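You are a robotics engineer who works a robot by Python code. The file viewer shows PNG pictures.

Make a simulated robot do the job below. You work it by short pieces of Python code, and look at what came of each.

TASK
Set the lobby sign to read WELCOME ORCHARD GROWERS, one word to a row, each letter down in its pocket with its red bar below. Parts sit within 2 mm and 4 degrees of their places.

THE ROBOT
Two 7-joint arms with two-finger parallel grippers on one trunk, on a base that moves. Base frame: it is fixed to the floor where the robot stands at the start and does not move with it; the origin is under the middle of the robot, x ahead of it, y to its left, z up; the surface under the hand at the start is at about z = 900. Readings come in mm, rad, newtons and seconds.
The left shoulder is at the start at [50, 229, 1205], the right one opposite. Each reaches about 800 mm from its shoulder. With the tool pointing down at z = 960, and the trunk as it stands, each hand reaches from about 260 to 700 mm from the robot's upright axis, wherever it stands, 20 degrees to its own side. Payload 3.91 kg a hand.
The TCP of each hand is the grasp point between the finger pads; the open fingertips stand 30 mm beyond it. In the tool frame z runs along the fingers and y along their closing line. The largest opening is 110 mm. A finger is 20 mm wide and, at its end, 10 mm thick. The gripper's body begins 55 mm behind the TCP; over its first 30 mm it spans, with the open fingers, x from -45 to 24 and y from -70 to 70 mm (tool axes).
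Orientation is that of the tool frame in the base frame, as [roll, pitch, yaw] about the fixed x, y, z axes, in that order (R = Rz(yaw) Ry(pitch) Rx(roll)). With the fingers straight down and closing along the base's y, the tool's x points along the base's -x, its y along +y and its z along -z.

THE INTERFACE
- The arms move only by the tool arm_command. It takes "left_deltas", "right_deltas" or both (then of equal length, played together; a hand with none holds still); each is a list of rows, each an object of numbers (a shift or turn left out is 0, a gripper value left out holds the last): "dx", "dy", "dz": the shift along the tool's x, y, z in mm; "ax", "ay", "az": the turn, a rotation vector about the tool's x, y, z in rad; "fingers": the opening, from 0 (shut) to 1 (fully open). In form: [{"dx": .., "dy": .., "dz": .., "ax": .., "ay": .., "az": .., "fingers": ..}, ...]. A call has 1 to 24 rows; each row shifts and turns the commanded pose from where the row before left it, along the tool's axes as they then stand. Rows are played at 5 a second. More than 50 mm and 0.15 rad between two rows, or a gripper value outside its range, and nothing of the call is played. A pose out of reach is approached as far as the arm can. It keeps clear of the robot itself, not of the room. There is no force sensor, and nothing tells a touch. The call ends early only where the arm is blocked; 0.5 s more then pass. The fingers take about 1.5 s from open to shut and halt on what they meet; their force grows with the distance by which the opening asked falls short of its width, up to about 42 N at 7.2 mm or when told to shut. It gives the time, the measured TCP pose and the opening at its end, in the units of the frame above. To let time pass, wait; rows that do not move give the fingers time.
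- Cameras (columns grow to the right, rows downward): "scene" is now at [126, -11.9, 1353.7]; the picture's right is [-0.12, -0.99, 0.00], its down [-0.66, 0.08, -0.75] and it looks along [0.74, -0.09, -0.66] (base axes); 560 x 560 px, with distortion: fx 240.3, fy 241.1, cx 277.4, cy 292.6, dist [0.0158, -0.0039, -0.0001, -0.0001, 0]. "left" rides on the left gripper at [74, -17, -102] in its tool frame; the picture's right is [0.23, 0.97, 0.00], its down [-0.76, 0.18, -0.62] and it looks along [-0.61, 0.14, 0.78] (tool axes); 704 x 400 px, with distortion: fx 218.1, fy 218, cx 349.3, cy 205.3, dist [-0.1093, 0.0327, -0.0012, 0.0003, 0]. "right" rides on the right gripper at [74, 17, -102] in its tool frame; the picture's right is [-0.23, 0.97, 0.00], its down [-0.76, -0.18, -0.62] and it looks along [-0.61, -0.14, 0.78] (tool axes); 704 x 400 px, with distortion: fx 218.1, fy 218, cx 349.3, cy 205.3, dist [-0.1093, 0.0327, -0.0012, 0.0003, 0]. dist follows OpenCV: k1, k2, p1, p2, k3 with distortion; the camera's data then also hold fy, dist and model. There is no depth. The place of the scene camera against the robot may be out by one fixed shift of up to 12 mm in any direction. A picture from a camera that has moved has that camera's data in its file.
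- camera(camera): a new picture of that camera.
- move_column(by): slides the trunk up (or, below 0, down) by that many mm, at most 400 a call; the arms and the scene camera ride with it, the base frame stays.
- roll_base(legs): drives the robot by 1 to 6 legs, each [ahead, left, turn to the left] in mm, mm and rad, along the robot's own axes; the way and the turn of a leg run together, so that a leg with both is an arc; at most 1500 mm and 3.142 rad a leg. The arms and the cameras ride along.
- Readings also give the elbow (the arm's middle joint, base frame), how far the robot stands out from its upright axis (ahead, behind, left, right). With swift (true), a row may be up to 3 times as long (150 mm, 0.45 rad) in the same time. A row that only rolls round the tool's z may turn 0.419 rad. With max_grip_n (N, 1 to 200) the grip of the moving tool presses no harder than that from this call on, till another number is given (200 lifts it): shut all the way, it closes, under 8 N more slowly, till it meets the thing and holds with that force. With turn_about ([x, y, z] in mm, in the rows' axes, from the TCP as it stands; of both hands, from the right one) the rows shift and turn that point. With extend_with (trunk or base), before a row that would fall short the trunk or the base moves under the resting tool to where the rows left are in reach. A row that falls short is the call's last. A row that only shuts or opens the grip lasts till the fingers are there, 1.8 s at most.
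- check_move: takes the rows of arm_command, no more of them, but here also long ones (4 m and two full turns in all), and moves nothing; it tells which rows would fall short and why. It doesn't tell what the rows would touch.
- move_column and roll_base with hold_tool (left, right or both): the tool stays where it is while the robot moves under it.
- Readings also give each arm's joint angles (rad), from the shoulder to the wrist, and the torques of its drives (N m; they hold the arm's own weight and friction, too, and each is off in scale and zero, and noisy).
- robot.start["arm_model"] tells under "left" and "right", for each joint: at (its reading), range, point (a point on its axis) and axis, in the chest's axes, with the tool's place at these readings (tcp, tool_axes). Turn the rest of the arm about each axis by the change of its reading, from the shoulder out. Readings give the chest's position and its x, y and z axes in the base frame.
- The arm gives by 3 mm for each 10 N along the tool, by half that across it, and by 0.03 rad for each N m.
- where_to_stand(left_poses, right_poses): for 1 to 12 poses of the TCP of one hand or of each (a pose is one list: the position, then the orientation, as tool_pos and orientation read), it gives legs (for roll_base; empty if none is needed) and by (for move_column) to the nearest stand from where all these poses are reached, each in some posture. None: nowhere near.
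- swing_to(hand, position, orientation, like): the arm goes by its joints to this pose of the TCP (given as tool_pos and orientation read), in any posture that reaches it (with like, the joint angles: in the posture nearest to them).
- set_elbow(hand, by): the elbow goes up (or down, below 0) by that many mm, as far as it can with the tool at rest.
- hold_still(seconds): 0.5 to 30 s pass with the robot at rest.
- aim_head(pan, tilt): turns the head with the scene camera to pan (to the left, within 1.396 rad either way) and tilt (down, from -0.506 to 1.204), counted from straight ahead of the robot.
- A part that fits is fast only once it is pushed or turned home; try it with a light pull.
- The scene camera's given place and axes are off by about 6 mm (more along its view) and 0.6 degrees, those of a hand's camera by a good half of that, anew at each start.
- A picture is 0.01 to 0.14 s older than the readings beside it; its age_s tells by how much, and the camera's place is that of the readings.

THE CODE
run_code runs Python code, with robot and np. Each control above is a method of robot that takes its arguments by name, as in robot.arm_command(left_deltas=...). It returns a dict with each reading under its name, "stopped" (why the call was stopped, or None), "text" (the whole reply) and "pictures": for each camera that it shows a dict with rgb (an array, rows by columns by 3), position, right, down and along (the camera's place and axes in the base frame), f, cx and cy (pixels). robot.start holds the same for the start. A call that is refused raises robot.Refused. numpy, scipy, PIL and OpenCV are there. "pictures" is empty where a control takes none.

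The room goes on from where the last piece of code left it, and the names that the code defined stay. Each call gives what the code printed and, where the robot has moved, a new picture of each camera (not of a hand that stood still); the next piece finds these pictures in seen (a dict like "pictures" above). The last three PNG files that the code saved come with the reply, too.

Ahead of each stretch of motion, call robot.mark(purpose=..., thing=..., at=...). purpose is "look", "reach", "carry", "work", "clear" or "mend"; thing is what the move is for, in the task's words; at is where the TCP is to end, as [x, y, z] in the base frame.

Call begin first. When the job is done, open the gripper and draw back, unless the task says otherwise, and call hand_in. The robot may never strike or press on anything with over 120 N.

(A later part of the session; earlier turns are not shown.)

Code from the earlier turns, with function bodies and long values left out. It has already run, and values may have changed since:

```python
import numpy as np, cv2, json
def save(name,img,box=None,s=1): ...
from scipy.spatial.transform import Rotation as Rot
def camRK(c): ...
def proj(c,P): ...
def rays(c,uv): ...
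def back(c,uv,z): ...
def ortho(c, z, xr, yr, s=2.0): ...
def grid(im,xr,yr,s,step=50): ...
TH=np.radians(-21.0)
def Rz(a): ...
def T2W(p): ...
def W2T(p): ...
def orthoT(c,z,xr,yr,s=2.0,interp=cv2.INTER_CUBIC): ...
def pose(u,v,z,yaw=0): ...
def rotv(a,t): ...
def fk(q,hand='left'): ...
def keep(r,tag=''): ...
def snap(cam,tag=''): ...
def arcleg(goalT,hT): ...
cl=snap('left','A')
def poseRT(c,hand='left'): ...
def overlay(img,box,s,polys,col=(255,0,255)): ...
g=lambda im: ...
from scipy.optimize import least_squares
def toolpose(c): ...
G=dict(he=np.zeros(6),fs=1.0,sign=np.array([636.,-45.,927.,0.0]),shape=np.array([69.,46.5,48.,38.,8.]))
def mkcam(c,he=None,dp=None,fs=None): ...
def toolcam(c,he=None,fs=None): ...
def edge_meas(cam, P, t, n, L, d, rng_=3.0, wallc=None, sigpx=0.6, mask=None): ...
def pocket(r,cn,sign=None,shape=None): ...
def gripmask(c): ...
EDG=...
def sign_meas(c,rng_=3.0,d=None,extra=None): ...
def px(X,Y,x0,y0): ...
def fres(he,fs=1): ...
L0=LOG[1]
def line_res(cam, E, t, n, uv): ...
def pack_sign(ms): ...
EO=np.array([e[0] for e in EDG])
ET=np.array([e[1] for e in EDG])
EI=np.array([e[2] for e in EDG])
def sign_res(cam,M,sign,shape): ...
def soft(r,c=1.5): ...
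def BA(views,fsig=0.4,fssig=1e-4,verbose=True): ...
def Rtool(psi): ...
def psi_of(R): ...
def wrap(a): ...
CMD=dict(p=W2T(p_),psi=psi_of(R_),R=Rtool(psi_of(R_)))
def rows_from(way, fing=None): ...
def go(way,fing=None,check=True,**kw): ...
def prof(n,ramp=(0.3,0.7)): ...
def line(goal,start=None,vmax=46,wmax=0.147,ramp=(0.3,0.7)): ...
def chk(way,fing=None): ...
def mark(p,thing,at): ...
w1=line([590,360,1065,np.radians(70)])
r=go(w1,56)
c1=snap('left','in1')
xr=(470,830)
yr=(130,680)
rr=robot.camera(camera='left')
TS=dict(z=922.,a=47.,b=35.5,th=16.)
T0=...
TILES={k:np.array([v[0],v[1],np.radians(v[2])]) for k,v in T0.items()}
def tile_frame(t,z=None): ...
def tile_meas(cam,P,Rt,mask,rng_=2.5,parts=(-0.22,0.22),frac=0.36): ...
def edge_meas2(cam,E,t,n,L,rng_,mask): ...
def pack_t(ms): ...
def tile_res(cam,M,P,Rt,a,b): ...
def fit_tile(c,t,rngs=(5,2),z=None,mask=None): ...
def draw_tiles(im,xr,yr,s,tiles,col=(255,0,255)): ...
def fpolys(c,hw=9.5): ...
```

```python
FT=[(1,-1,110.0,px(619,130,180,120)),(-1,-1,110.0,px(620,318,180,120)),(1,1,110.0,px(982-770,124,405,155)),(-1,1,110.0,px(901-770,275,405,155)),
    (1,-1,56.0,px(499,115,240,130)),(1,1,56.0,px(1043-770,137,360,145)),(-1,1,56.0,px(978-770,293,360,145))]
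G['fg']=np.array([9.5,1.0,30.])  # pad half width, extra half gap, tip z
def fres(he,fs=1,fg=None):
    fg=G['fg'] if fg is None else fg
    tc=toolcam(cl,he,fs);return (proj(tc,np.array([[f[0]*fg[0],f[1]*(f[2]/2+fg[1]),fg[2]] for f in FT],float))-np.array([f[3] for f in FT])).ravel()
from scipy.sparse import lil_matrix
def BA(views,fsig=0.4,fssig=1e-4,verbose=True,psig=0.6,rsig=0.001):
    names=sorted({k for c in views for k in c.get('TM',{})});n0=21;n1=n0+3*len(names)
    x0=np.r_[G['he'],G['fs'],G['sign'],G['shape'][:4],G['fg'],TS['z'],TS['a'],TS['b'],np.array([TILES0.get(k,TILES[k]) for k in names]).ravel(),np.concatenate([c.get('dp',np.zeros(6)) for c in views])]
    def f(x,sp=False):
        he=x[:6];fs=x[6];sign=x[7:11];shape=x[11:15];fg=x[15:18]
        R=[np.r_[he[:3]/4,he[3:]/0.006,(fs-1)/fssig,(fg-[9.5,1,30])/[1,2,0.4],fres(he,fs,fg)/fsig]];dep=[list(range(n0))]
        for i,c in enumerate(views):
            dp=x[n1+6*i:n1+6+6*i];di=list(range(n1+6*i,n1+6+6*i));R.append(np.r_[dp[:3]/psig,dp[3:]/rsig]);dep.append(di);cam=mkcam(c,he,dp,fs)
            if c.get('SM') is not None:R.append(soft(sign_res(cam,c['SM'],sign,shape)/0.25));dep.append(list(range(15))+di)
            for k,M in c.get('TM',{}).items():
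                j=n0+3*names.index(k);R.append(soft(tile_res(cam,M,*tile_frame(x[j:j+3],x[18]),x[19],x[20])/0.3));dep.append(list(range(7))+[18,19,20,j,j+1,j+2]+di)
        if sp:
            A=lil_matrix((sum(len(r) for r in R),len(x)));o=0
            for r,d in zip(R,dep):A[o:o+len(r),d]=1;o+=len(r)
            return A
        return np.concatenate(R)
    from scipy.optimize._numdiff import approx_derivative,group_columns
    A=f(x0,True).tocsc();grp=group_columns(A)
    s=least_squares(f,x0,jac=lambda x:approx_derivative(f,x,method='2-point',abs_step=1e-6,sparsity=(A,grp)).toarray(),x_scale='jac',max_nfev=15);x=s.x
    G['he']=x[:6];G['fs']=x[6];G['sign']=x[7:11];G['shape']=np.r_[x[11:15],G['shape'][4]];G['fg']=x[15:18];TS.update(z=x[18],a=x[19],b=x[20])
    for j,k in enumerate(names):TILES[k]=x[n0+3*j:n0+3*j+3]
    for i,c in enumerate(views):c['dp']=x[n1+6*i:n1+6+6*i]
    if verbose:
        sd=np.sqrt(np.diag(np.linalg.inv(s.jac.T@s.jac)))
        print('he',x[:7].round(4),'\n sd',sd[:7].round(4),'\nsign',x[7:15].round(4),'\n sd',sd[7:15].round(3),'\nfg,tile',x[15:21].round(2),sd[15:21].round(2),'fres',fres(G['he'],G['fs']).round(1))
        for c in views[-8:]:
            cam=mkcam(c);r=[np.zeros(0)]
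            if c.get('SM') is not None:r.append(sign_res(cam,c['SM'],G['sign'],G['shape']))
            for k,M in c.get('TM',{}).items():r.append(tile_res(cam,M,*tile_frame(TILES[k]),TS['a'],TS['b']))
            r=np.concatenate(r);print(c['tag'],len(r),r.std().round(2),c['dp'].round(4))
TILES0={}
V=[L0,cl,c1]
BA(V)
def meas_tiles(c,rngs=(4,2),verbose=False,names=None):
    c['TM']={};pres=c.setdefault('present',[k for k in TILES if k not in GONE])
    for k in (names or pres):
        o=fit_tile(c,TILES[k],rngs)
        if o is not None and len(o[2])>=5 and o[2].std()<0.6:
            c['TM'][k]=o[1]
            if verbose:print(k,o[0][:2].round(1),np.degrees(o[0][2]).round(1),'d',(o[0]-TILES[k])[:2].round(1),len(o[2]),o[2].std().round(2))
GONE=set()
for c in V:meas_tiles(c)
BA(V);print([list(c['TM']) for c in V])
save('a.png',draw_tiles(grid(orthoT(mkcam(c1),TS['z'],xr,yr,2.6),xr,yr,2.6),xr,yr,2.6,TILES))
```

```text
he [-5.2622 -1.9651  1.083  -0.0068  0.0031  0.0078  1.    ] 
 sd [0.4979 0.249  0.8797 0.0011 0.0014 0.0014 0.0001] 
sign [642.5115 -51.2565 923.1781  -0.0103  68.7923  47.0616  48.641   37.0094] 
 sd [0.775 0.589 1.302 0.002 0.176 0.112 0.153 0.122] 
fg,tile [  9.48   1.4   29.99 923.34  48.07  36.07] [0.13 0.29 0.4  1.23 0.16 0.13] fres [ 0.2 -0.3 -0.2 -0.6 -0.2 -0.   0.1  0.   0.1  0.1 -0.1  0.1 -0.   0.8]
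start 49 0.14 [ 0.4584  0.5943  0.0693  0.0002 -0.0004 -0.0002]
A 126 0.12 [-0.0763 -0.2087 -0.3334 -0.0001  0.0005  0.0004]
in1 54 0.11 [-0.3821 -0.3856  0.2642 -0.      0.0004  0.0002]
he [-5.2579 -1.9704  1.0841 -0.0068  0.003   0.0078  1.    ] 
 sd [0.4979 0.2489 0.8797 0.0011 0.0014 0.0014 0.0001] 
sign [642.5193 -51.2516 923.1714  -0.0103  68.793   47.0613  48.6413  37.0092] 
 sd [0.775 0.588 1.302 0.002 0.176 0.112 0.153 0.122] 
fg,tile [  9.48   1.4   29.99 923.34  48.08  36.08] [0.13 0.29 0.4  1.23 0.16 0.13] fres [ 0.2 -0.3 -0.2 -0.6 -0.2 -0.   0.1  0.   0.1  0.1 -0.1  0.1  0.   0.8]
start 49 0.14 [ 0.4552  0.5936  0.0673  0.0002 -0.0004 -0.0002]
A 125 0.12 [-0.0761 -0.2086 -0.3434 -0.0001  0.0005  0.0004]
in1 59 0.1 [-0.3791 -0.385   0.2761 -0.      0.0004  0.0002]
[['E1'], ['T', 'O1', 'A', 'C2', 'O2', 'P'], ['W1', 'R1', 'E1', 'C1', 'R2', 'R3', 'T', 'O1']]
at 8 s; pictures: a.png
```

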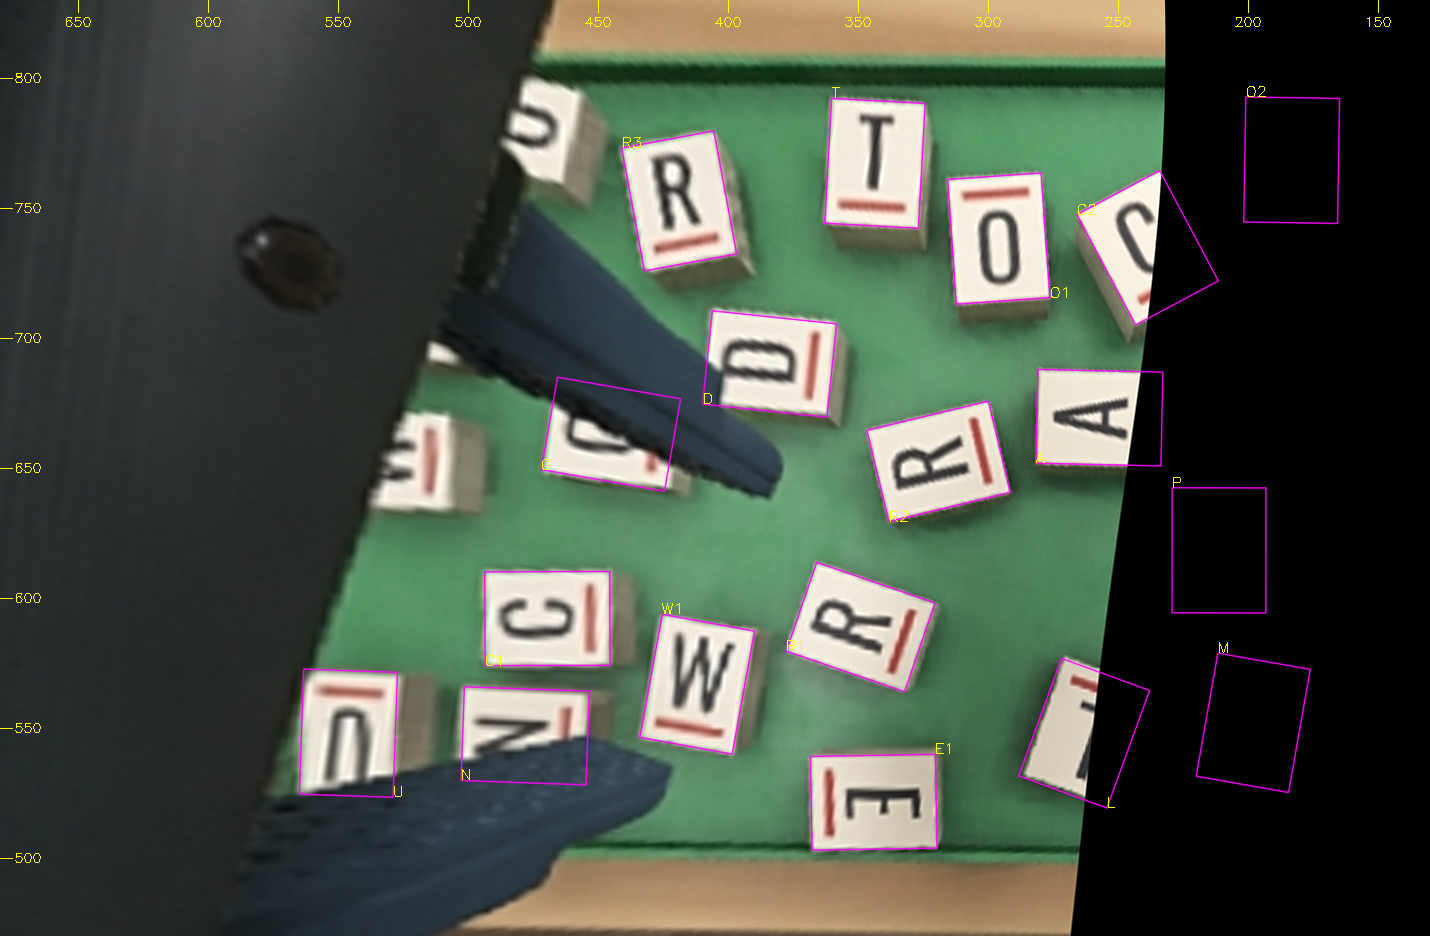

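```python
def meas_pose(c):
    cam=mkcam(c);return np.r_[W2T(cam['p']),CMD['psi']+wrap(psi_of(cam['R'])-CMD['psi'])]
def cmd4(): return np.r_[CMD['p'],CMD['psi']]
OFF=meas_pose(c1)-cmd4();print(OFF)
t=TILES['W1'];goal=np.r_[t[:2],972,t[2]+np.pi/2]
r=go(line(goal-OFF),57)
c2=snap('left','W1hover');meas_tiles(c2,verbose=True);V.append(c2);BA(V)
print(meas_pose(c2)-cmd4(),TILES['W1'])
xr=(470,830);yr=(130,680)
save('a.png',draw_tiles(grid(orthoT(mkcam(c2),TS['z'],xr,yr,2.6),xr,yr,2.6),xr,yr,2.6,TILES))
```

```text
[-2.17945809 -2.3240718   0.70958008  0.00140061]
t 9.0 at [568.4 412.9 971. ] err [-0.6 -1.2 -0.3] [ 0.0027 -0.0021 -0.0044] w 56.3 q [ 1.69  2.13 -1.77  1.97 -1.67  1.5  -1.43] zc 1204.6 
R1 [589. 350.] 70.9 d [0.2 1. ] 7 0.14
E1 [521.7 345.1] -89.3 d [0.3 1.1] 6 0.11
D [691.3 385.2] 84.2 d [1.3 1.2] 8 0.11
R3 [753.3 420.2] 10.9 d [0.6 1.4] 8 0.12
he [-5.1091 -2.0724  0.9811 -0.0074  0.0025  0.0077  1.    ] 
 sd [0.47   0.2291 0.8368 0.001  0.0013 0.0014 0.0001] 
sign [642.728  -51.1923 922.9886  -0.0103  68.857   47.0925  48.6849  37.0337] 
 sd [0.736 0.564 1.227 0.001 0.166 0.106 0.148 0.118] 
fg,tile [  9.49   1.45  29.99 923.21  48.13  36.06] [0.13 0.27 0.4  1.09 0.14 0.11] fres [ 0.2 -0.3 -0.2 -0.6 -0.3 -0.1  0.   0.   0.   0.1 -0.   0.1  0.   0.8]
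start 49 0.14 [ 0.4086  0.8582  0.1229  0.     -0.0003 -0.0001]
A 125 0.12 [ 0.0242 -0.2388 -0.4678 -0.0002  0.0006  0.0003]
in1 59 0.1 [-0.1438 -0.1194  0.3758  0.0001  0.      0.0003]
W1hover 29 0.1 [-0.2889 -0.5    -0.0308  0.0001  0.0006 -0.0001]
[-0.14249111 -1.55605303 -0.01537013 -0.00497295] [566.92972967 412.39116531  -0.17991118]
at 9 s; pictures: scene, left, a.png
```

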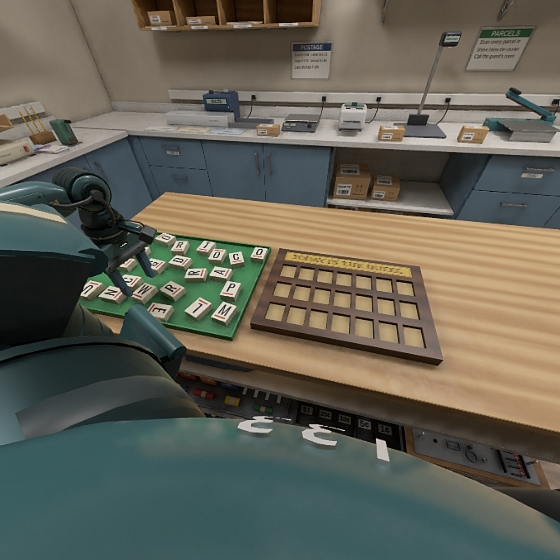

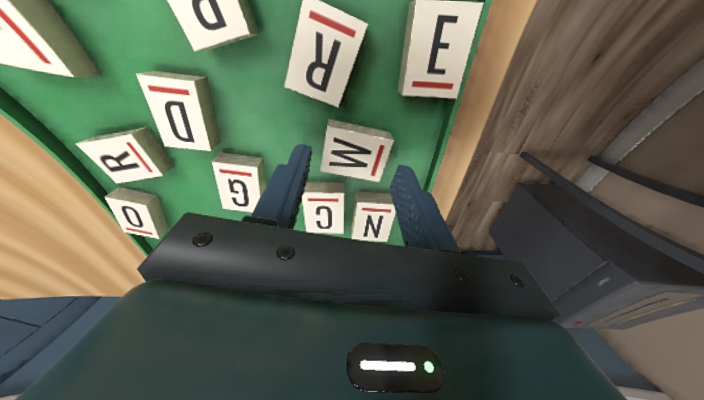

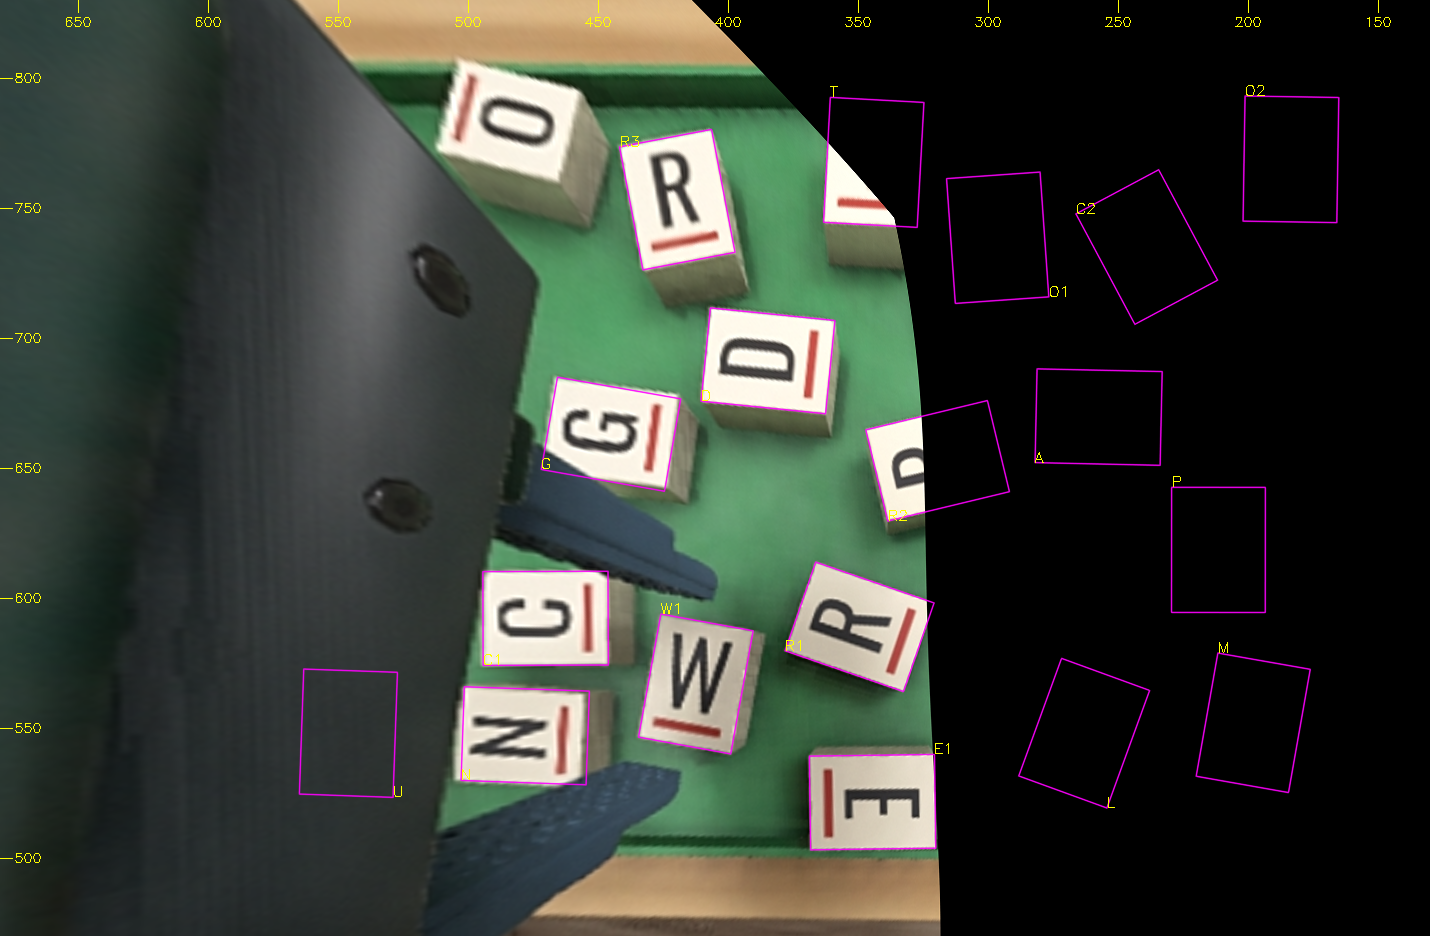

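```python
cam=mkcam(c2);m=gripmask(c2)
for mm in (m,None):
  ms=tile_meas(cam,*tile_frame(TILES['W1']),mm,2.5)
  for x in ms:print(x['k'],round(x['s'],2),round(x['g']),x['cin'].round(),x['cout'].round(),round(x['pxmm'],2))
  print()
im=c2['rgb'].copy();im[m]=im[m]//2+[100,0,0]
save('a.png',im,(230,80,480,260),6)
```

```text
0 -0.11 57 [197. 190. 170.] [64. 93. 67.] 1.42
0 -0.34 38 [192. 184. 167.] [ 92. 127.  96.] 1.35
1 -0.12 58 [187. 178. 161.] [58. 79. 58.] 1.3
1 0.0 56 [220. 213. 195.] [ 87. 118.  90.] 1.23
2 0.03 66 [233. 226. 209.] [ 84. 112.  87.] 1.09
2 0.11 61 [211. 205. 186.] [70. 98. 73.] 1.1
3 0.1 33 [194. 184. 165.] [129. 125. 105.] 1.4
3 0.04 37 [191. 181. 162.] [121. 116.  97.] 1.42

0 -0.11 57 [197. 190. 170.] [64. 93. 67.] 1.42
0 -0.34 38 [192. 184. 167.] [ 92. 127.  96.] 1.35
1 -0.12 58 [187. 178. 161.] [58. 79. 58.] 1.3
1 0.0 56 [220. 213. 195.] [ 87. 118.  90.] 1.23
2 0.03 66 [233. 226. 209.] [ 84. 112.  87.] 1.09
2 0.11 61 [211. 205. 186.] [70. 98. 73.] 1.1
3 0.1 33 [194. 184. 165.] [129. 125. 105.] 1.4
3 0.04 37 [191. 181. 162.] [121. 116.  97.] 1.42
at 9 s; pictures: a.png
```

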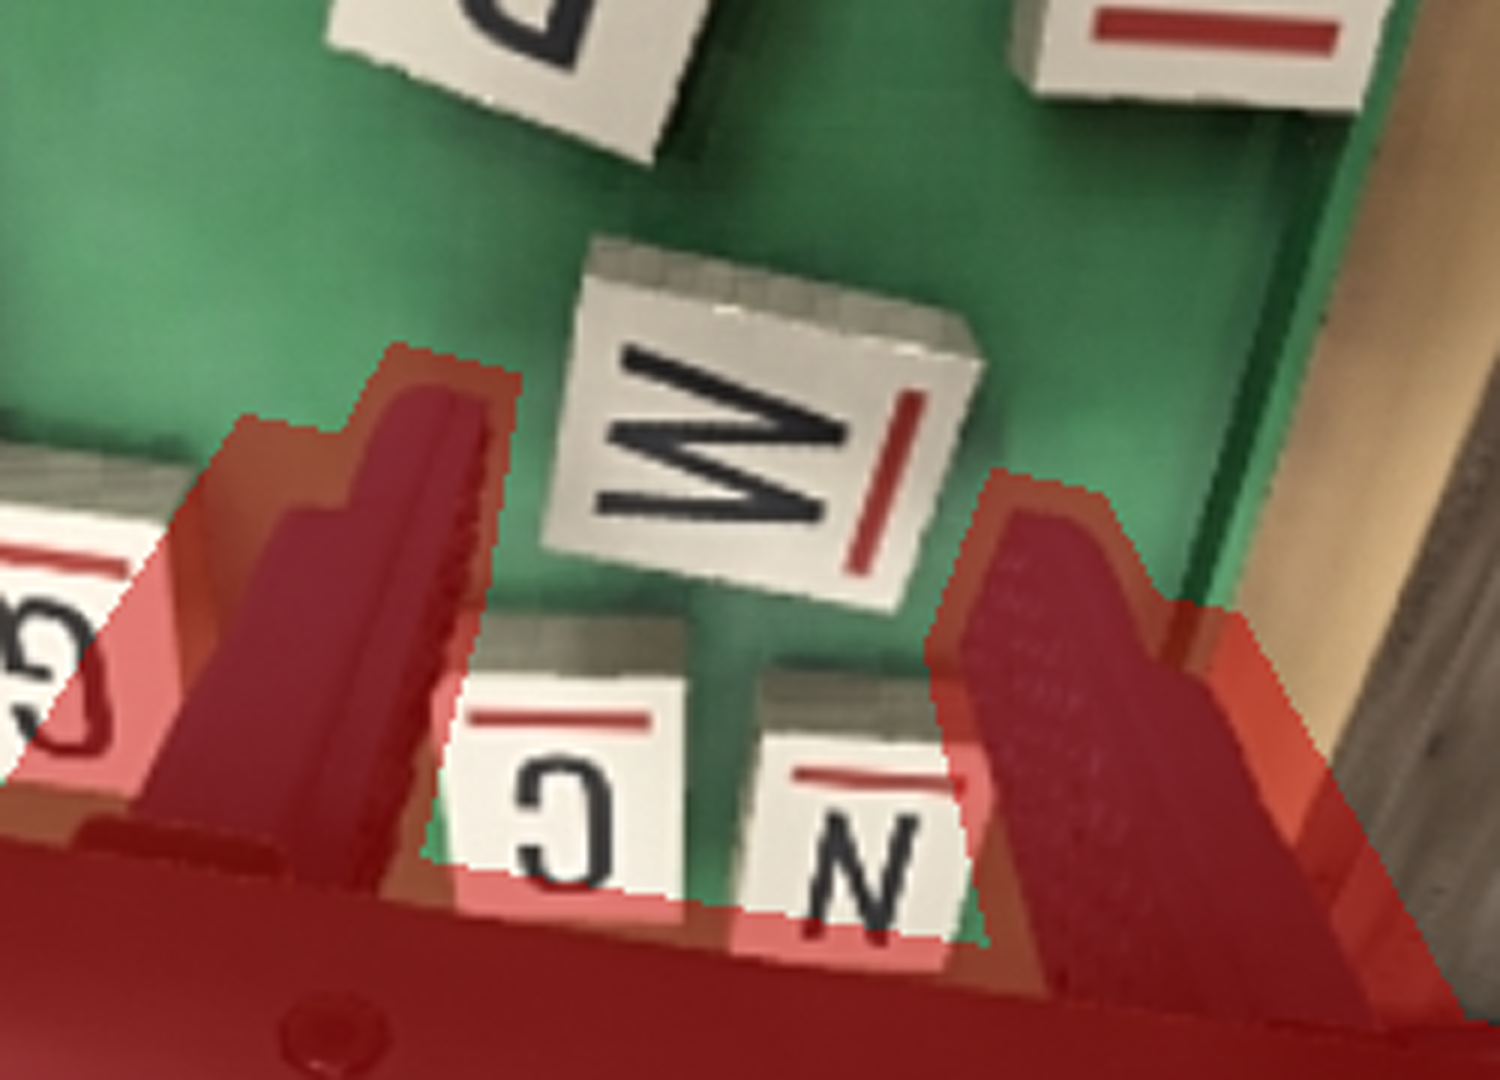

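```python
from scipy.ndimage import gaussian_filter1d
def edge_meas2(cam,E,t,n,L,rng_,mask):
    uv=proj(cam,np.array([E,E+n,E+t]))
    if uv.min()<-1e3:return None
    a=uv[1]-uv[0];b=uv[2]-uv[0];pxmm=abs(a[0]*b[1]-a[1]*b[0])/np.linalg.norm(b)
    if pxmm<0.3:return None
    m=2.0/pxmm;s=np.arange(-rng_-m,rng_+m,0.1/pxmm);l=np.linspace(-L/2,L/2,15)
    uv=proj(cam,E+s[:,None,None]*n+l[None,:,None]*t).astype(np.float32)
    if uv[...,0].min()<1 or uv[...,0].max()>702 or uv[...,1].min()<1 or uv[...,1].max()>398:return None
    if 'f32' not in cam:cam['f32']=cam['rgb'].astype(np.float32)
    I=cv2.remap(cam['f32'],uv[...,0],uv[...,1],cv2.INTER_CUBIC).mean(1)
    y=I[:,0]*0.4+I[:,1]*0.3+I[:,2]*0.3
    g=-gaussian_filter1d(y,4,order=1)*10
    ok=(abs(s)<rng_)
    cand=[i for i in range(16,len(s)-16) if ok[i] and g[i]>=g[i-1] and g[i]>g[i+1] and g[i]>10 and I[i-15].min()>115 and I[i-15].max()-I[i-15].min()<45 and I[i-15,0]>=I[i-15,1]+1]
    cand=[i for i in cand if not(I[i+12,0]>I[i+12,1]+42 and abs(I[i+12,1]-I[i+12,2])<15)]
    if not cand:return None
    i=max(cand,key=lambda i:y[i-15]+0.3*g[i]);d=(g[i-1]-g[i+1])/(2*(g[i-1]-2*g[i]+g[i+1]))
    if mask is not None and mask[uv[i-10:i+10,:,1].round().astype(int),uv[i-10:i+10,:,0].round().astype(int)].any():return None
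    return dict(s=s[i]+d*(s[1]-s[0]),g=g[i],pxmm=pxmm,cin=I[i-15],cout=I[i+15])
TILES['O3']=np.array([782,484,np.radians(-103)])
meas_tiles(c2,(3.5,2),verbose=True);meas_tiles(c1,(3,2));BA(V)
DEPTH=6.5
t=fit_tile(c2,TILES['W1'],(2.5,1.5))[0];OFF=meas_pose(c2)-cmd4()
goal=np.r_[t[:2],TS['z']+30-DEPTH,t[2]+np.pi/2];print(goal,OFF)
way=line(goal-OFF,vmax=14)
r=go(way+[way[-1]],[None]*len(way)+[0],max_grip_n=18)
c3=snap('left','W1grip')
save('a.png',c3['rgb'],(230,80,480,260),6)
```

```text
W1 [566.8 412.4] -10.0 d [-0.1  0. ] 8 0.16
R1 [588.9 349.4] 70.9 d [-0. -0.] 7 0.1
E1 [521.5 344.4] -89.3 d [0. 0.] 6 0.05
D [691.2 384.6] 84.3 d [-0.  0.] 6 0.13
R3 [753.2 419.5] 10.8 d [-0.  0.] 6 0.06
he [-5.0928 -2.0442  0.9681 -0.0072  0.0025  0.0077  1.    ] 
 sd [0.4697 0.2325 0.8369 0.001  0.0013 0.0014 0.0001] 
sign [642.7342 -51.2209 922.985   -0.0103  68.8661  47.0987  48.6913  37.0389] 
 sd [0.736 0.565 1.227 0.001 0.166 0.106 0.148 0.118] 
fg,tile [  9.49   1.46  29.99 923.17  48.1   36.08] [0.13 0.27 0.4  1.1  0.14 0.11] fres [ 0.2 -0.3 -0.2 -0.6 -0.3 -0.1  0.   0.   0.   0.1 -0.   0.1  0.   0.8]
start 49 0.15 [ 0.4006  0.8806  0.0804  0.0001 -0.0003 -0.0001]
A 125 0.12 [ 0.0276 -0.2473 -0.4436 -0.0001  0.0006  0.0003]
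in1 58 0.1 [-0.1498 -0.117   0.3472  0.0001  0.0001  0.0003]
W1hover 33 0.1 [-0.2784 -0.5163  0.016  -0.      0.0003 -0.0001]
[566.85571086 412.42921597 946.66650968   1.3972025 ] [-0.12683278 -1.5674332   0.03150519 -0.00499978]
t 10.7 at [566.5 413.5 947.2] err [-0.4 -0.5  0.6] [ 0.0029 -0.0011 -0.0011] w 47.3 q [ 1.67  2.12 -1.84  1.96 -1.69  1.42 -1.41] zc 1204.6
at 11 s; pictures: scene, left, a.png
```

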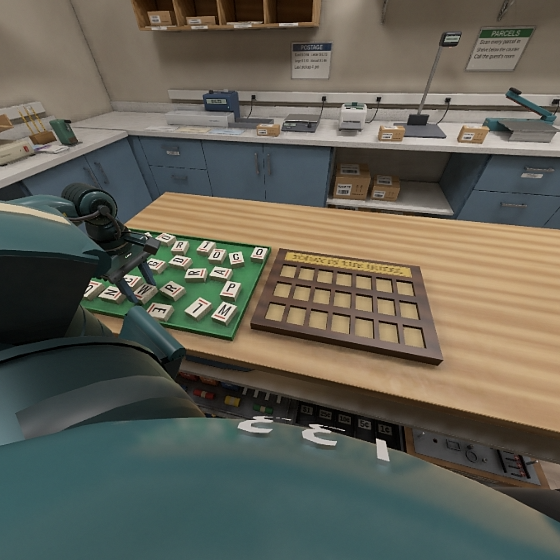

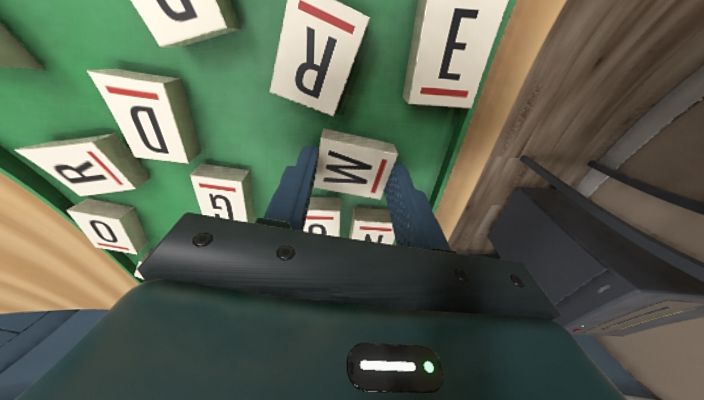

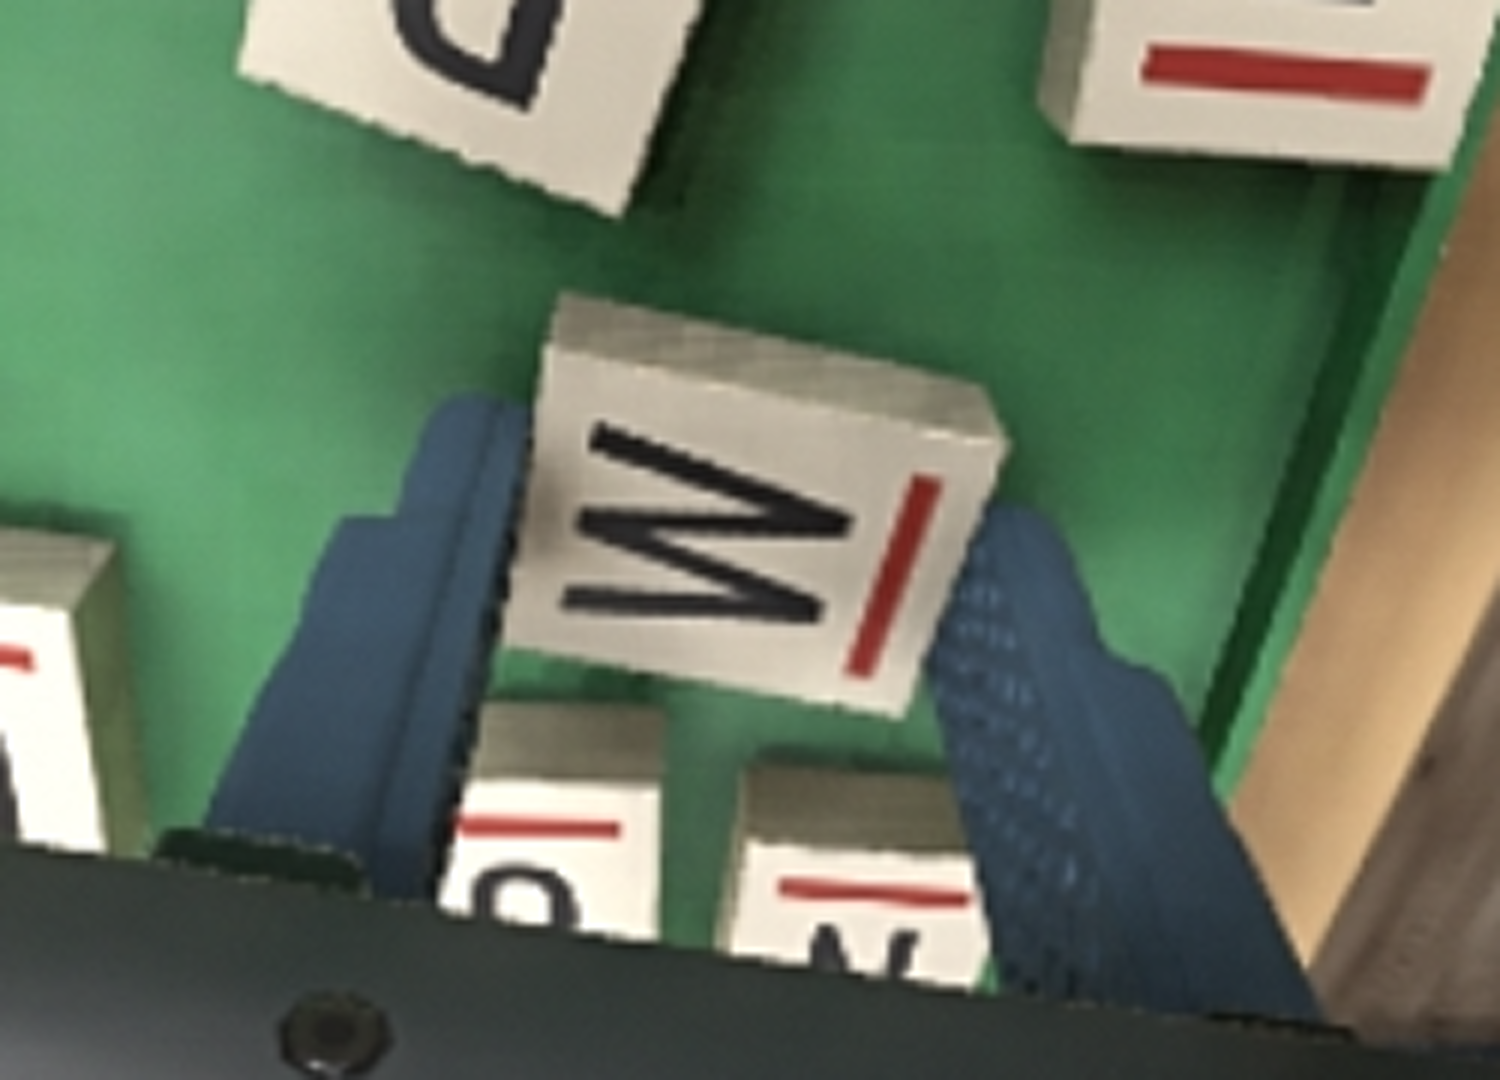

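```python
def held_frame(h):
    # h: x,y,z of top centre in tool axes, yaw, tilt about y, tilt about x, base turn (0: letter top toward -y)
    R0=np.array([[0,-1.,0],[-1,0,0],[0,0,-1]]).T   # columns: tile up, tile left, tile normal
    return np.array(h[:3]),Rot.from_rotvec([h[5],h[4],0]).as_matrix()@R0@Rz(h[3])
def bottom_meas(cam,P,Rt,k,rng_=2.0):
    o,t,i,j=EDG[k];sz={2:TS['a'],3:TS['b']};out=[]
    for pp in(-0.3,0,0.3):
        E=P+Rt@(o*sz[i]/2+t*pp*sz[j]-np.array([0,0,TS['th']]));n=Rt@o;t_=Rt@t
        s=np.arange(-rng_-1.5,rng_+1.5,0.06);l=np.linspace(-5.5,5.5,13)
        uv=proj(cam,E+s[:,None,None]*n+l[None,:,None]*t_).astype(np.float32)
        I=cv2.remap(cam['rgb'].astype(np.float32),uv[...,0],uv[...,1],cv2.INTER_CUBIC).mean(1)
        gg=np.linalg.norm(gaussian_filter1d(I,4,order=1,axis=0),axis=1)*10;gg[abs(s)>rng_]=0;a=int(gg.argmax())
        if gg[a]>12 and abs(s[a])<rng_-0.1:out.append((pp*sz[j],proj(cam,E+n*s[a]),s[a]))
    return out
def fit_held(c,h0,zsig=3.0,tsig=0.01,verbose=True):
    cam=toolcam(c);h=np.array(h0,float)
    for rg in(3,1.5):
        ms=tile_meas(cam,*held_frame(h),None,rg,parts=(-0.3,0,0.3),frac=0.24);M=pack_t(ms)
        f=lambda x:np.r_[soft(tile_res(cam,M,*held_frame(x),TS['a'],TS['b'])/0.2),(x[2]-h0[2])/zsig,(x[4:6]-h0[4:6])/tsig]
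        h=least_squares(f,h,x_scale=[1,1,1,.05,.05,.05]).x
    res=tile_res(cam,M,*held_frame(h),TS['a'],TS['b'])
    P,Rt=held_frame(h);k=int(np.argmax([(Rt@e[0])[0] for e in EDG]));bm=bottom_meas(cam,P,Rt,k)
    if verbose:print('held',h.round(3),'n',np.bincount(M['k']),'rms',res.std().round(2),'bottom',[round(b[2],2) for b in bm])
    return h
GONE.add('W1')
meas_tiles(c3,(3,2),True);V.append(c3);BA(V)
z0=mkcam(c3)['p'][2]-TS['z'];print(z0)
for zs in(0.01,3):H=fit_held(c3,np.array([0,0,z0,0,0,0]),zs)
H=fit_held(c3,np.array([0,0,z0,0,0,0]),3,0.1)
```

```text
R1 [589.3 350.2] 71.1 d [0.3 0.8] 5 0.01
E1 [521.6 345.3] -89.4 d [0.1 0.8] 6 0.15
he [-4.9969 -2.0582  0.9052 -0.0073  0.0021  0.0078  1.    ] 
 sd [0.4566 0.225  0.8195 0.001  0.0013 0.0014 0.0001] 
sign [642.8038 -51.1619 923.0496  -0.0104  68.8884  47.1073  48.706   37.0465] 
 sd [0.722 0.553 1.192 0.001 0.162 0.104 0.146 0.117] 
fg,tile [  9.5    1.49  29.99 923.26  48.12  36.09] [0.13 0.27 0.4  1.03 0.13 0.11] fres [ 0.2 -0.2 -0.2 -0.6 -0.3 -0.1 -0.   0.   0.   0.1 -0.   0.1  0.   0.8]
start 49 0.15 [ 0.4318  0.9925  0.1328  0.0002 -0.0002  0.    ]
A 125 0.12 [ 0.0756 -0.2209 -0.4075 -0.0001  0.0005  0.0002]
in1 58 0.1 [-0.0214 -0.0103  0.4346  0.0002  0.      0.0003]
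W1hover 33 0.1 [-0.1231 -0.3578  0.1088 -0.      0.0004 -0.0002]
W1grip 11 0.09 [-0.363  -0.4034 -0.2687  0.     -0.0001  0.0001]
23.6725469531375
held [ 1.161 -0.059 23.673 -0.003 -0.001  0.009] n [2 3 3 3] rms 0.1 bottom [np.float64(-0.02), np.float64(-0.02), np.float64(0.1)]
held [ 0.922 -0.    24.135 -0.002 -0.005  0.005] n [2 3 3 3] rms 0.06 bottom [np.float64(0.1), np.float64(0.1), np.float64(0.16)]
held [ 0.955  0.025 24.072 -0.005 -0.007  0.012] n [2 3 3 3] rms 0.05 bottom [np.float64(0.1), np.float64(0.1), np.float64(0.16)]
at 11 s; pictures: none, as the robot has not moved
```

```python
def arc(goal,zc,up=(12,26,38,46,52),down=(0,5,14,25,35,43,50),nup=1,ndown=2,bulge=None):
    s0=cmd4();gl=np.array(goal,float)
    for n in range(2,70):
        s=prof(n,(0.15,0.5,0.85));s=np.r_[np.zeros(nup),s,np.ones(ndown)];N=len(s)
        W=s0+(gl-s0)*s[:,None]
        if bulge is not None: W[:,:2]+=np.outer(4*s*(1-s),bulge)
        for i in range(N):
            W[i,2]=min(zc,s0[2]+(up[i] if i<len(up) else 1e3),gl[2]+(down[N-1-i] if N-1-i<len(down) else 1e3))
        W[-1,2]=gl[2]
        D=np.diff(np.vstack([s0,W]),axis=0)
        if np.linalg.norm(D[:,:3],axis=1).max()<=49 and abs(D[:,3]).max()<=0.1485:break
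    return list(W)
def place_goal(rc,h,gap,psi_near):
    # TCP pose (table axes) that puts the held tile's bottom centre over the pocket
    P,Rs=pocket(*rc);Ph,Rh=held_frame(h);up=Rh[:,0]
    psi=G['sign'][3]-np.arctan2(up[1],-up[0]);psi=psi_near+wrap(psi-psi_near)
    B=Ph-Rh[:,2]*TS['th'];p=P+[0,0,gap]-Rtool(psi)@B
    return np.r_[W2T(p),psi]
H=fit_held(c3,np.array([0,0,z0,0,0,0]),0.5,verbose=False)
gl=place_goal((2,3),H,3,np.pi/2);print(gl)
OFF0=np.array([-0.5,-0.7,0.3,0])
way=arc(gl-OFF0,995,bulge=(25,0));print(np.array(way).round(1));print(chk(way))
```

```text
[573.80958769 -49.51645659 966.04960707   1.56318325]
[[567.  414.  958.6   1.4]
 [568.6 407.1 972.6   1.4]
 [573.5 383.9 984.6   1.4]
 [580.8 344.6 992.6   1.4]
 [587.6 298.3 995.    1.4]
 [592.3 252.  995.    1.5]
 [595.  205.7 995.    1.5]
 [595.8 159.4 995.    1.5]
 [594.5 113.2 995.    1.5]
 [591.2  66.9 995.    1.5]
 [586.   20.6 995.    1.5]
 [579.9 -18.7 995.    1.6]
 [575.7 -41.9 990.7   1.6]
 [574.3 -48.8 979.7   1.6]
 [574.3 -48.8 970.7   1.6]
 [574.3 -48.8 965.7   1.6]]
every row is in reach
at 11 s; pictures: scene
```

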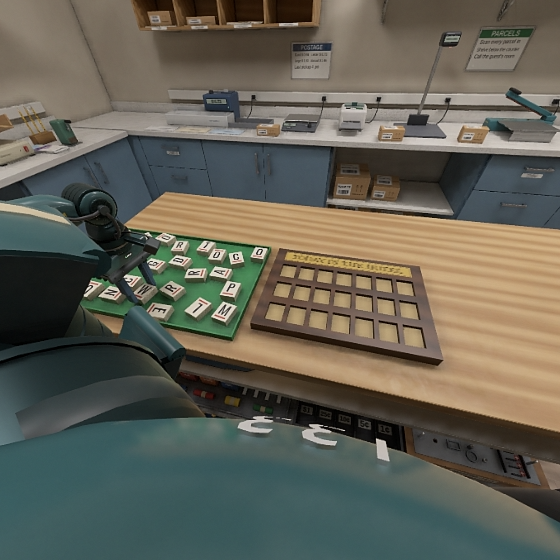

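```python
UP=(13,29,40,46,52)
def held_mask(c,h):
    tc=toolcam(c);P,Rt=held_frame(h)
    pts=P+np.array([[x,y,z] for x in(-25,25) for y in(-19,19) for z in(0.5,-16.5)])@Rt.T
    m=np.zeros((400,704),np.uint8);cv2.fillConvexPoly(m,cv2.convexHull(proj(tc,pts).round().astype(np.int32)),1);return m>0
def loc_sign(c,h=None,rngs=(3,1.5),verbose=True):
    ex=None if h is None else held_mask(c,h)
    for rg in rngs:
        M=pack_sign(sign_meas(c,rg,extra=ex));c['SM']=M
        f=lambda dp:np.r_[soft(sign_res(mkcam(c,dp=dp),M,G['sign'],G['shape'])/0.25),dp[:3]/0.8,dp[3:]/0.0015]
        s=least_squares(f,c.get('dp',np.zeros(6)),x_scale=[1,1,1,.005,.005,.005]);c['dp']=s.x
    r=sign_res(mkcam(c),M,G['sign'],G['shape'])
    if verbose:print('sign edges',np.bincount(M['k'],minlength=4),'rms',r.std().round(2),'dp',c['dp'].round(4))
def mis(c,h,rc):
    # tile bottom centre against pocket centre (sign axes), yaw error, tilts
    cam=mkcam(c);P,Rs=pocket(*rc);Ph,Rh=held_frame(h);Rw=cam['R']@Rh;B=cam['p']+cam['R']@(Ph-Rh[:,2]*TS['th'])
    d=Rs.T@(B-P);rv=Rot.from_matrix(Rs.T@Rw).as_rotvec();return d,rv
def show_place(c,h,rc,name='a.png',s=6,box=(230,70,480,250)):
    cam=mkcam(c);tc=toolcam(c);polys=[];sq=np.array([[1,1,0],[1,-1,0],[-1,-1,0],[-1,1,0],[1,1,0]])*.5
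    dens=lambda pts:np.concatenate([np.linspace(a,b,8) for a,b in zip(pts[:-1],pts[1:])])
    for r_ in range(3):
        for cn in range(7):
            P,Rs=pocket(r_,cn);uv=proj(cam,dens(P+(sq*[G['shape'][2],G['shape'][3],0])@Rs.T))
            if uv.min()>-500:polys.append(uv)
    if h is not None:
        P,Rt=held_frame(h);polys.append(proj(tc,dens(P+(sq*[TS['a'],TS['b'],0])@Rt.T)))
    save(name,overlay(c['rgb'],box,s,polys))
mark('carry','letter W',gl-[0,0,11,0])
r=go(arc(gl-OFF0,995,up=UP,bulge=(20,0)))
c4=snap('left','W1over')
H2=fit_held(c4,H,0.5);loc_sign(c4,H2);print(mis(c4,H2,(2,3)))
V.append(c4);BA(V);H2=fit_held(c4,H,0.5);print(mis(c4,H2,(2,3)))
show_place(c4,H2,(2,3))
```

```text
t 14.4 at [572.7 -49.5 965.8] err [-1.6 -0.6  0.1] [ 0.005   0.0015 -0.0051] w 47.3 q [ 1.6   0.75 -1.77  1.96 -1.61  1.4   0.1 ] zc 1204.5 
held [ 0.876  0.054 24.222 -0.001 -0.002  0.003] n [2 3 3 3] rms 0.11 bottom [np.float64(0.04), np.float64(0.1), np.float64(0.04)]
sign edges [5 7 6 3] rms 0.15 dp [-0.1937 -0.2774 -1.2622  0.0014  0.0016  0.0004]
(array([-1.20405696, -0.14055385,  1.04953355]), array([ 0.00680327,  0.00098785, -0.00472021]))
he [-4.8234 -2.2019  0.8513 -0.008   0.0013  0.0073  1.    ] 
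 sd [0.3771 0.2059 0.7314 0.0009 0.0011 0.0012 0.0001] 
sign [642.7878 -50.9622 923.6755  -0.0102  68.8346  47.0474  48.7884  36.9805] 
 sd [0.45  0.439 0.89  0.001 0.122 0.075 0.114 0.093] 
fg,tile [  9.52   1.53  29.99 923.69  48.08  36.05] [0.12 0.23 0.4  0.84 0.12 0.09] fres [ 0.2 -0.2 -0.2 -0.6 -0.3 -0.1 -0.   0.  -0.   0.1 -0.   0.1  0.   0.8]
start 49 0.15 [ 0.3714  0.7547  0.4417 -0.0002 -0.0001  0.    ]
A 125 0.13 [ 0.1469 -0.0259 -0.2766 -0.0003  0.0008  0.0001]
in1 58 0.1 [ 0.0519 -0.0509  0.4875  0.0001 -0.      0.0004]
W1hover 33 0.1 [-0.0844 -0.3584  0.2911 -0.0001  0.0003 -0.0001]
W1grip 11 0.09 [-0.3242 -0.3746 -0.0841 -0.     -0.0001  0.0001]
W1over 21 0.12 [-0.1615  0.0552 -0.8596  0.0005  0.0008  0.    ]
held [ 0.98   0.017 24.052 -0.001 -0.003  0.002] n [2 3 3 3] rms 0.11 bottom [np.float64(0.04), np.float64(0.1), np.float64(0.04)]
(array([-1.2627838 , -0.10397125,  0.9967095 ]), array([ 0.00763524,  0.00068379, -0.00482276]))
at 14 s; pictures: scene, left, a.png
```

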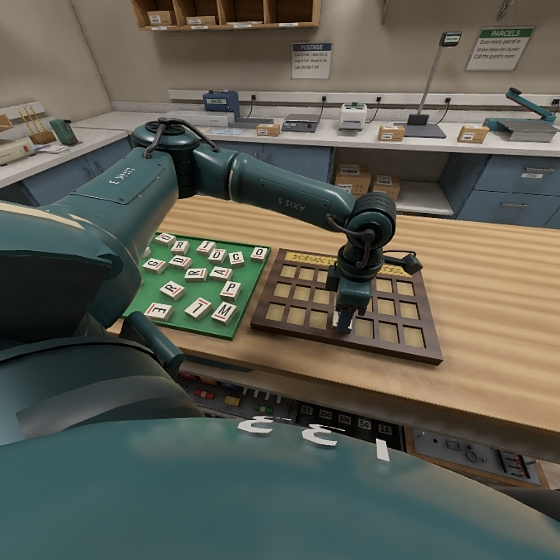

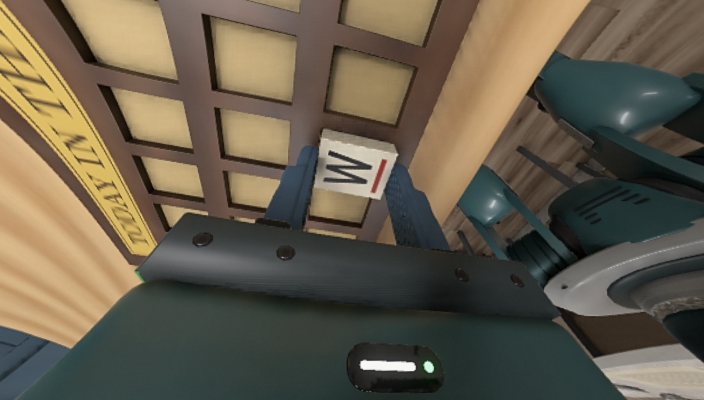

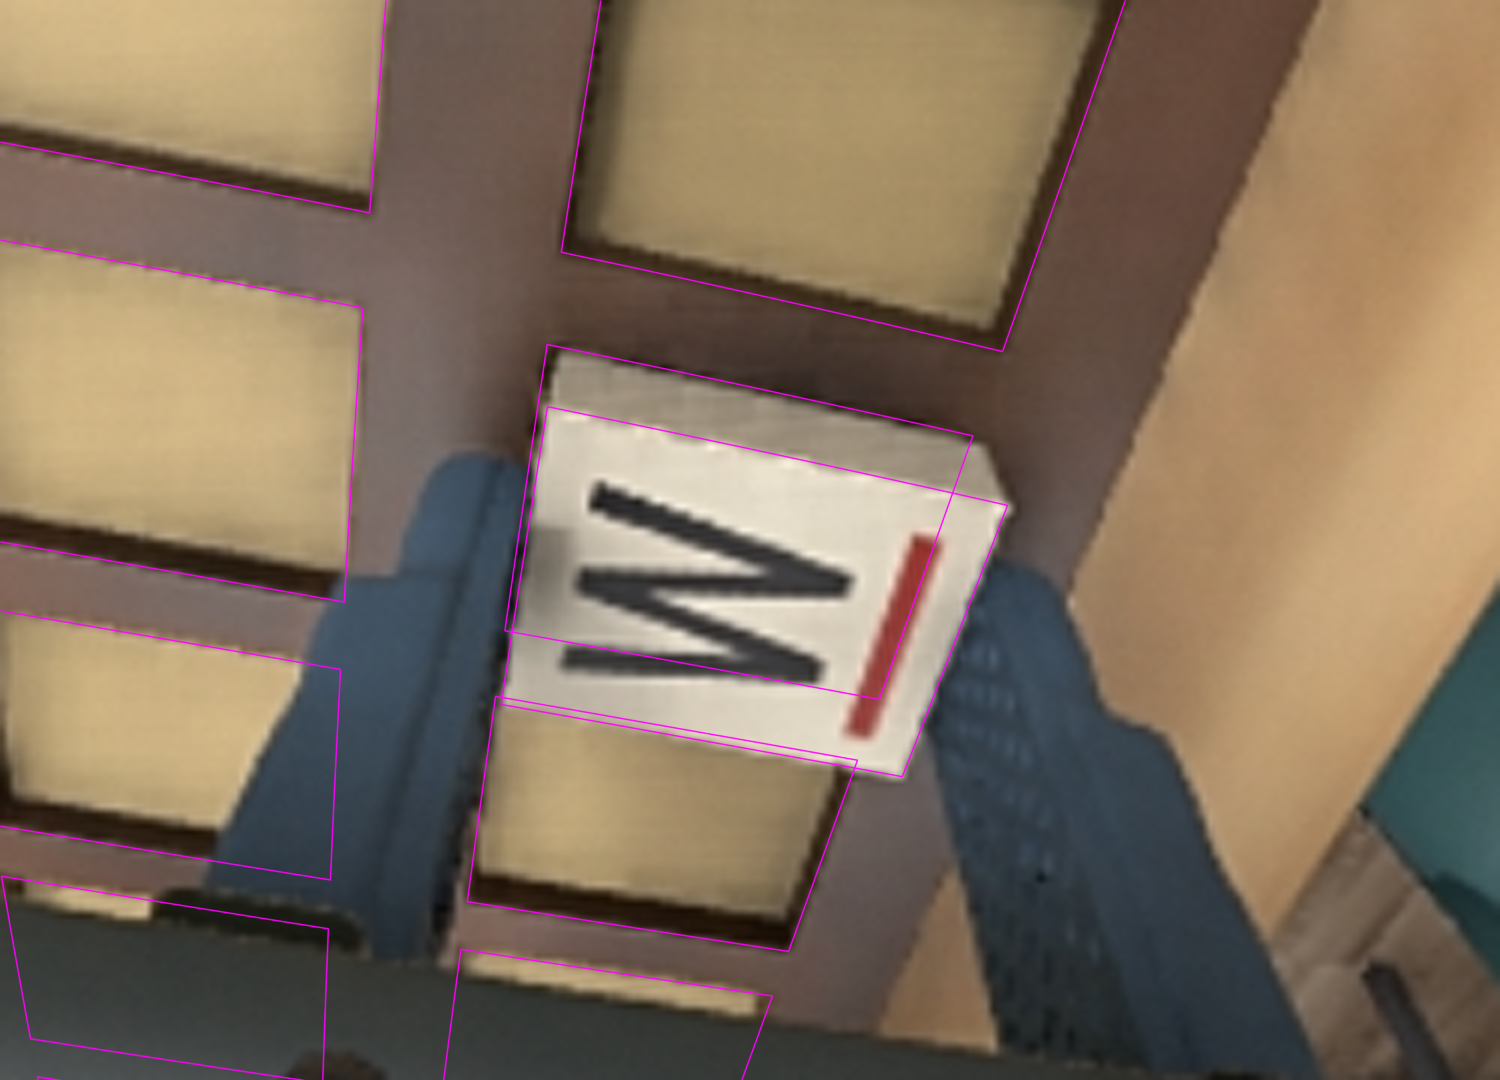

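```python
for d in [6,6.5,7,7.5,8,9]:
    ms=[m for m in sign_meas(c4,1.5,d,held_mask(c4,H2)) if m['w']>0.5 and not m['wide']];print(d,len(ms),np.mean([m['rms'] for m in ms]).round(2),np.mean([m['s'] for m in ms]).round(2))
d,rv=mis(c4,H2,(2,3))
corr=np.r_[-(Rz(G['sign'][3])@d)[:2],0,-rv[2]];s0=cmd4()
r=go([s0+corr,s0+corr-[0,0,0.3,0],s0+corr-[0,0,2,0],s0+corr-[0,0,4,0]])
c5=snap('left','W1in')
H3=fit_held(c5,H2,0.5);loc_sign(c5,H3);print(mis(c5,H3,(2,3)))
show_place(c5,H3,(2,3))
```

```text
6 8 9.02 0.26
6.5 8 8.37 0.13
7 8 8.01 0.01
7.5 8 7.86 -0.1
8 8 8.14 -0.21
9 6 8.9 -0.38
t 15.7 at [574.  -48.7 961.2] err [-1.6 -0.  -0.5] [0.003  0.0036 0.0001] w 47.3 q [ 1.6   0.75 -1.78  1.95 -1.62  1.39  0.1 ] zc 1204.4 
held [ 0.988 -0.006 24.086  0.001  0.003 -0.002] n [2 3 3 3] rms 0.11 bottom [np.float64(-0.02), np.float64(-0.02), np.float64(-0.08)]
sign edges [5 7 5 4] rms 0.46 dp [-0.2833 -0.0204 -0.1261  0.0013  0.0014 -0.0008]
(array([ 0.26930668,  0.37559951, -2.82992589]), array([0.00189056, 0.00585567, 0.00590359]))
at 16 s; pictures: scene, left, a.png
```

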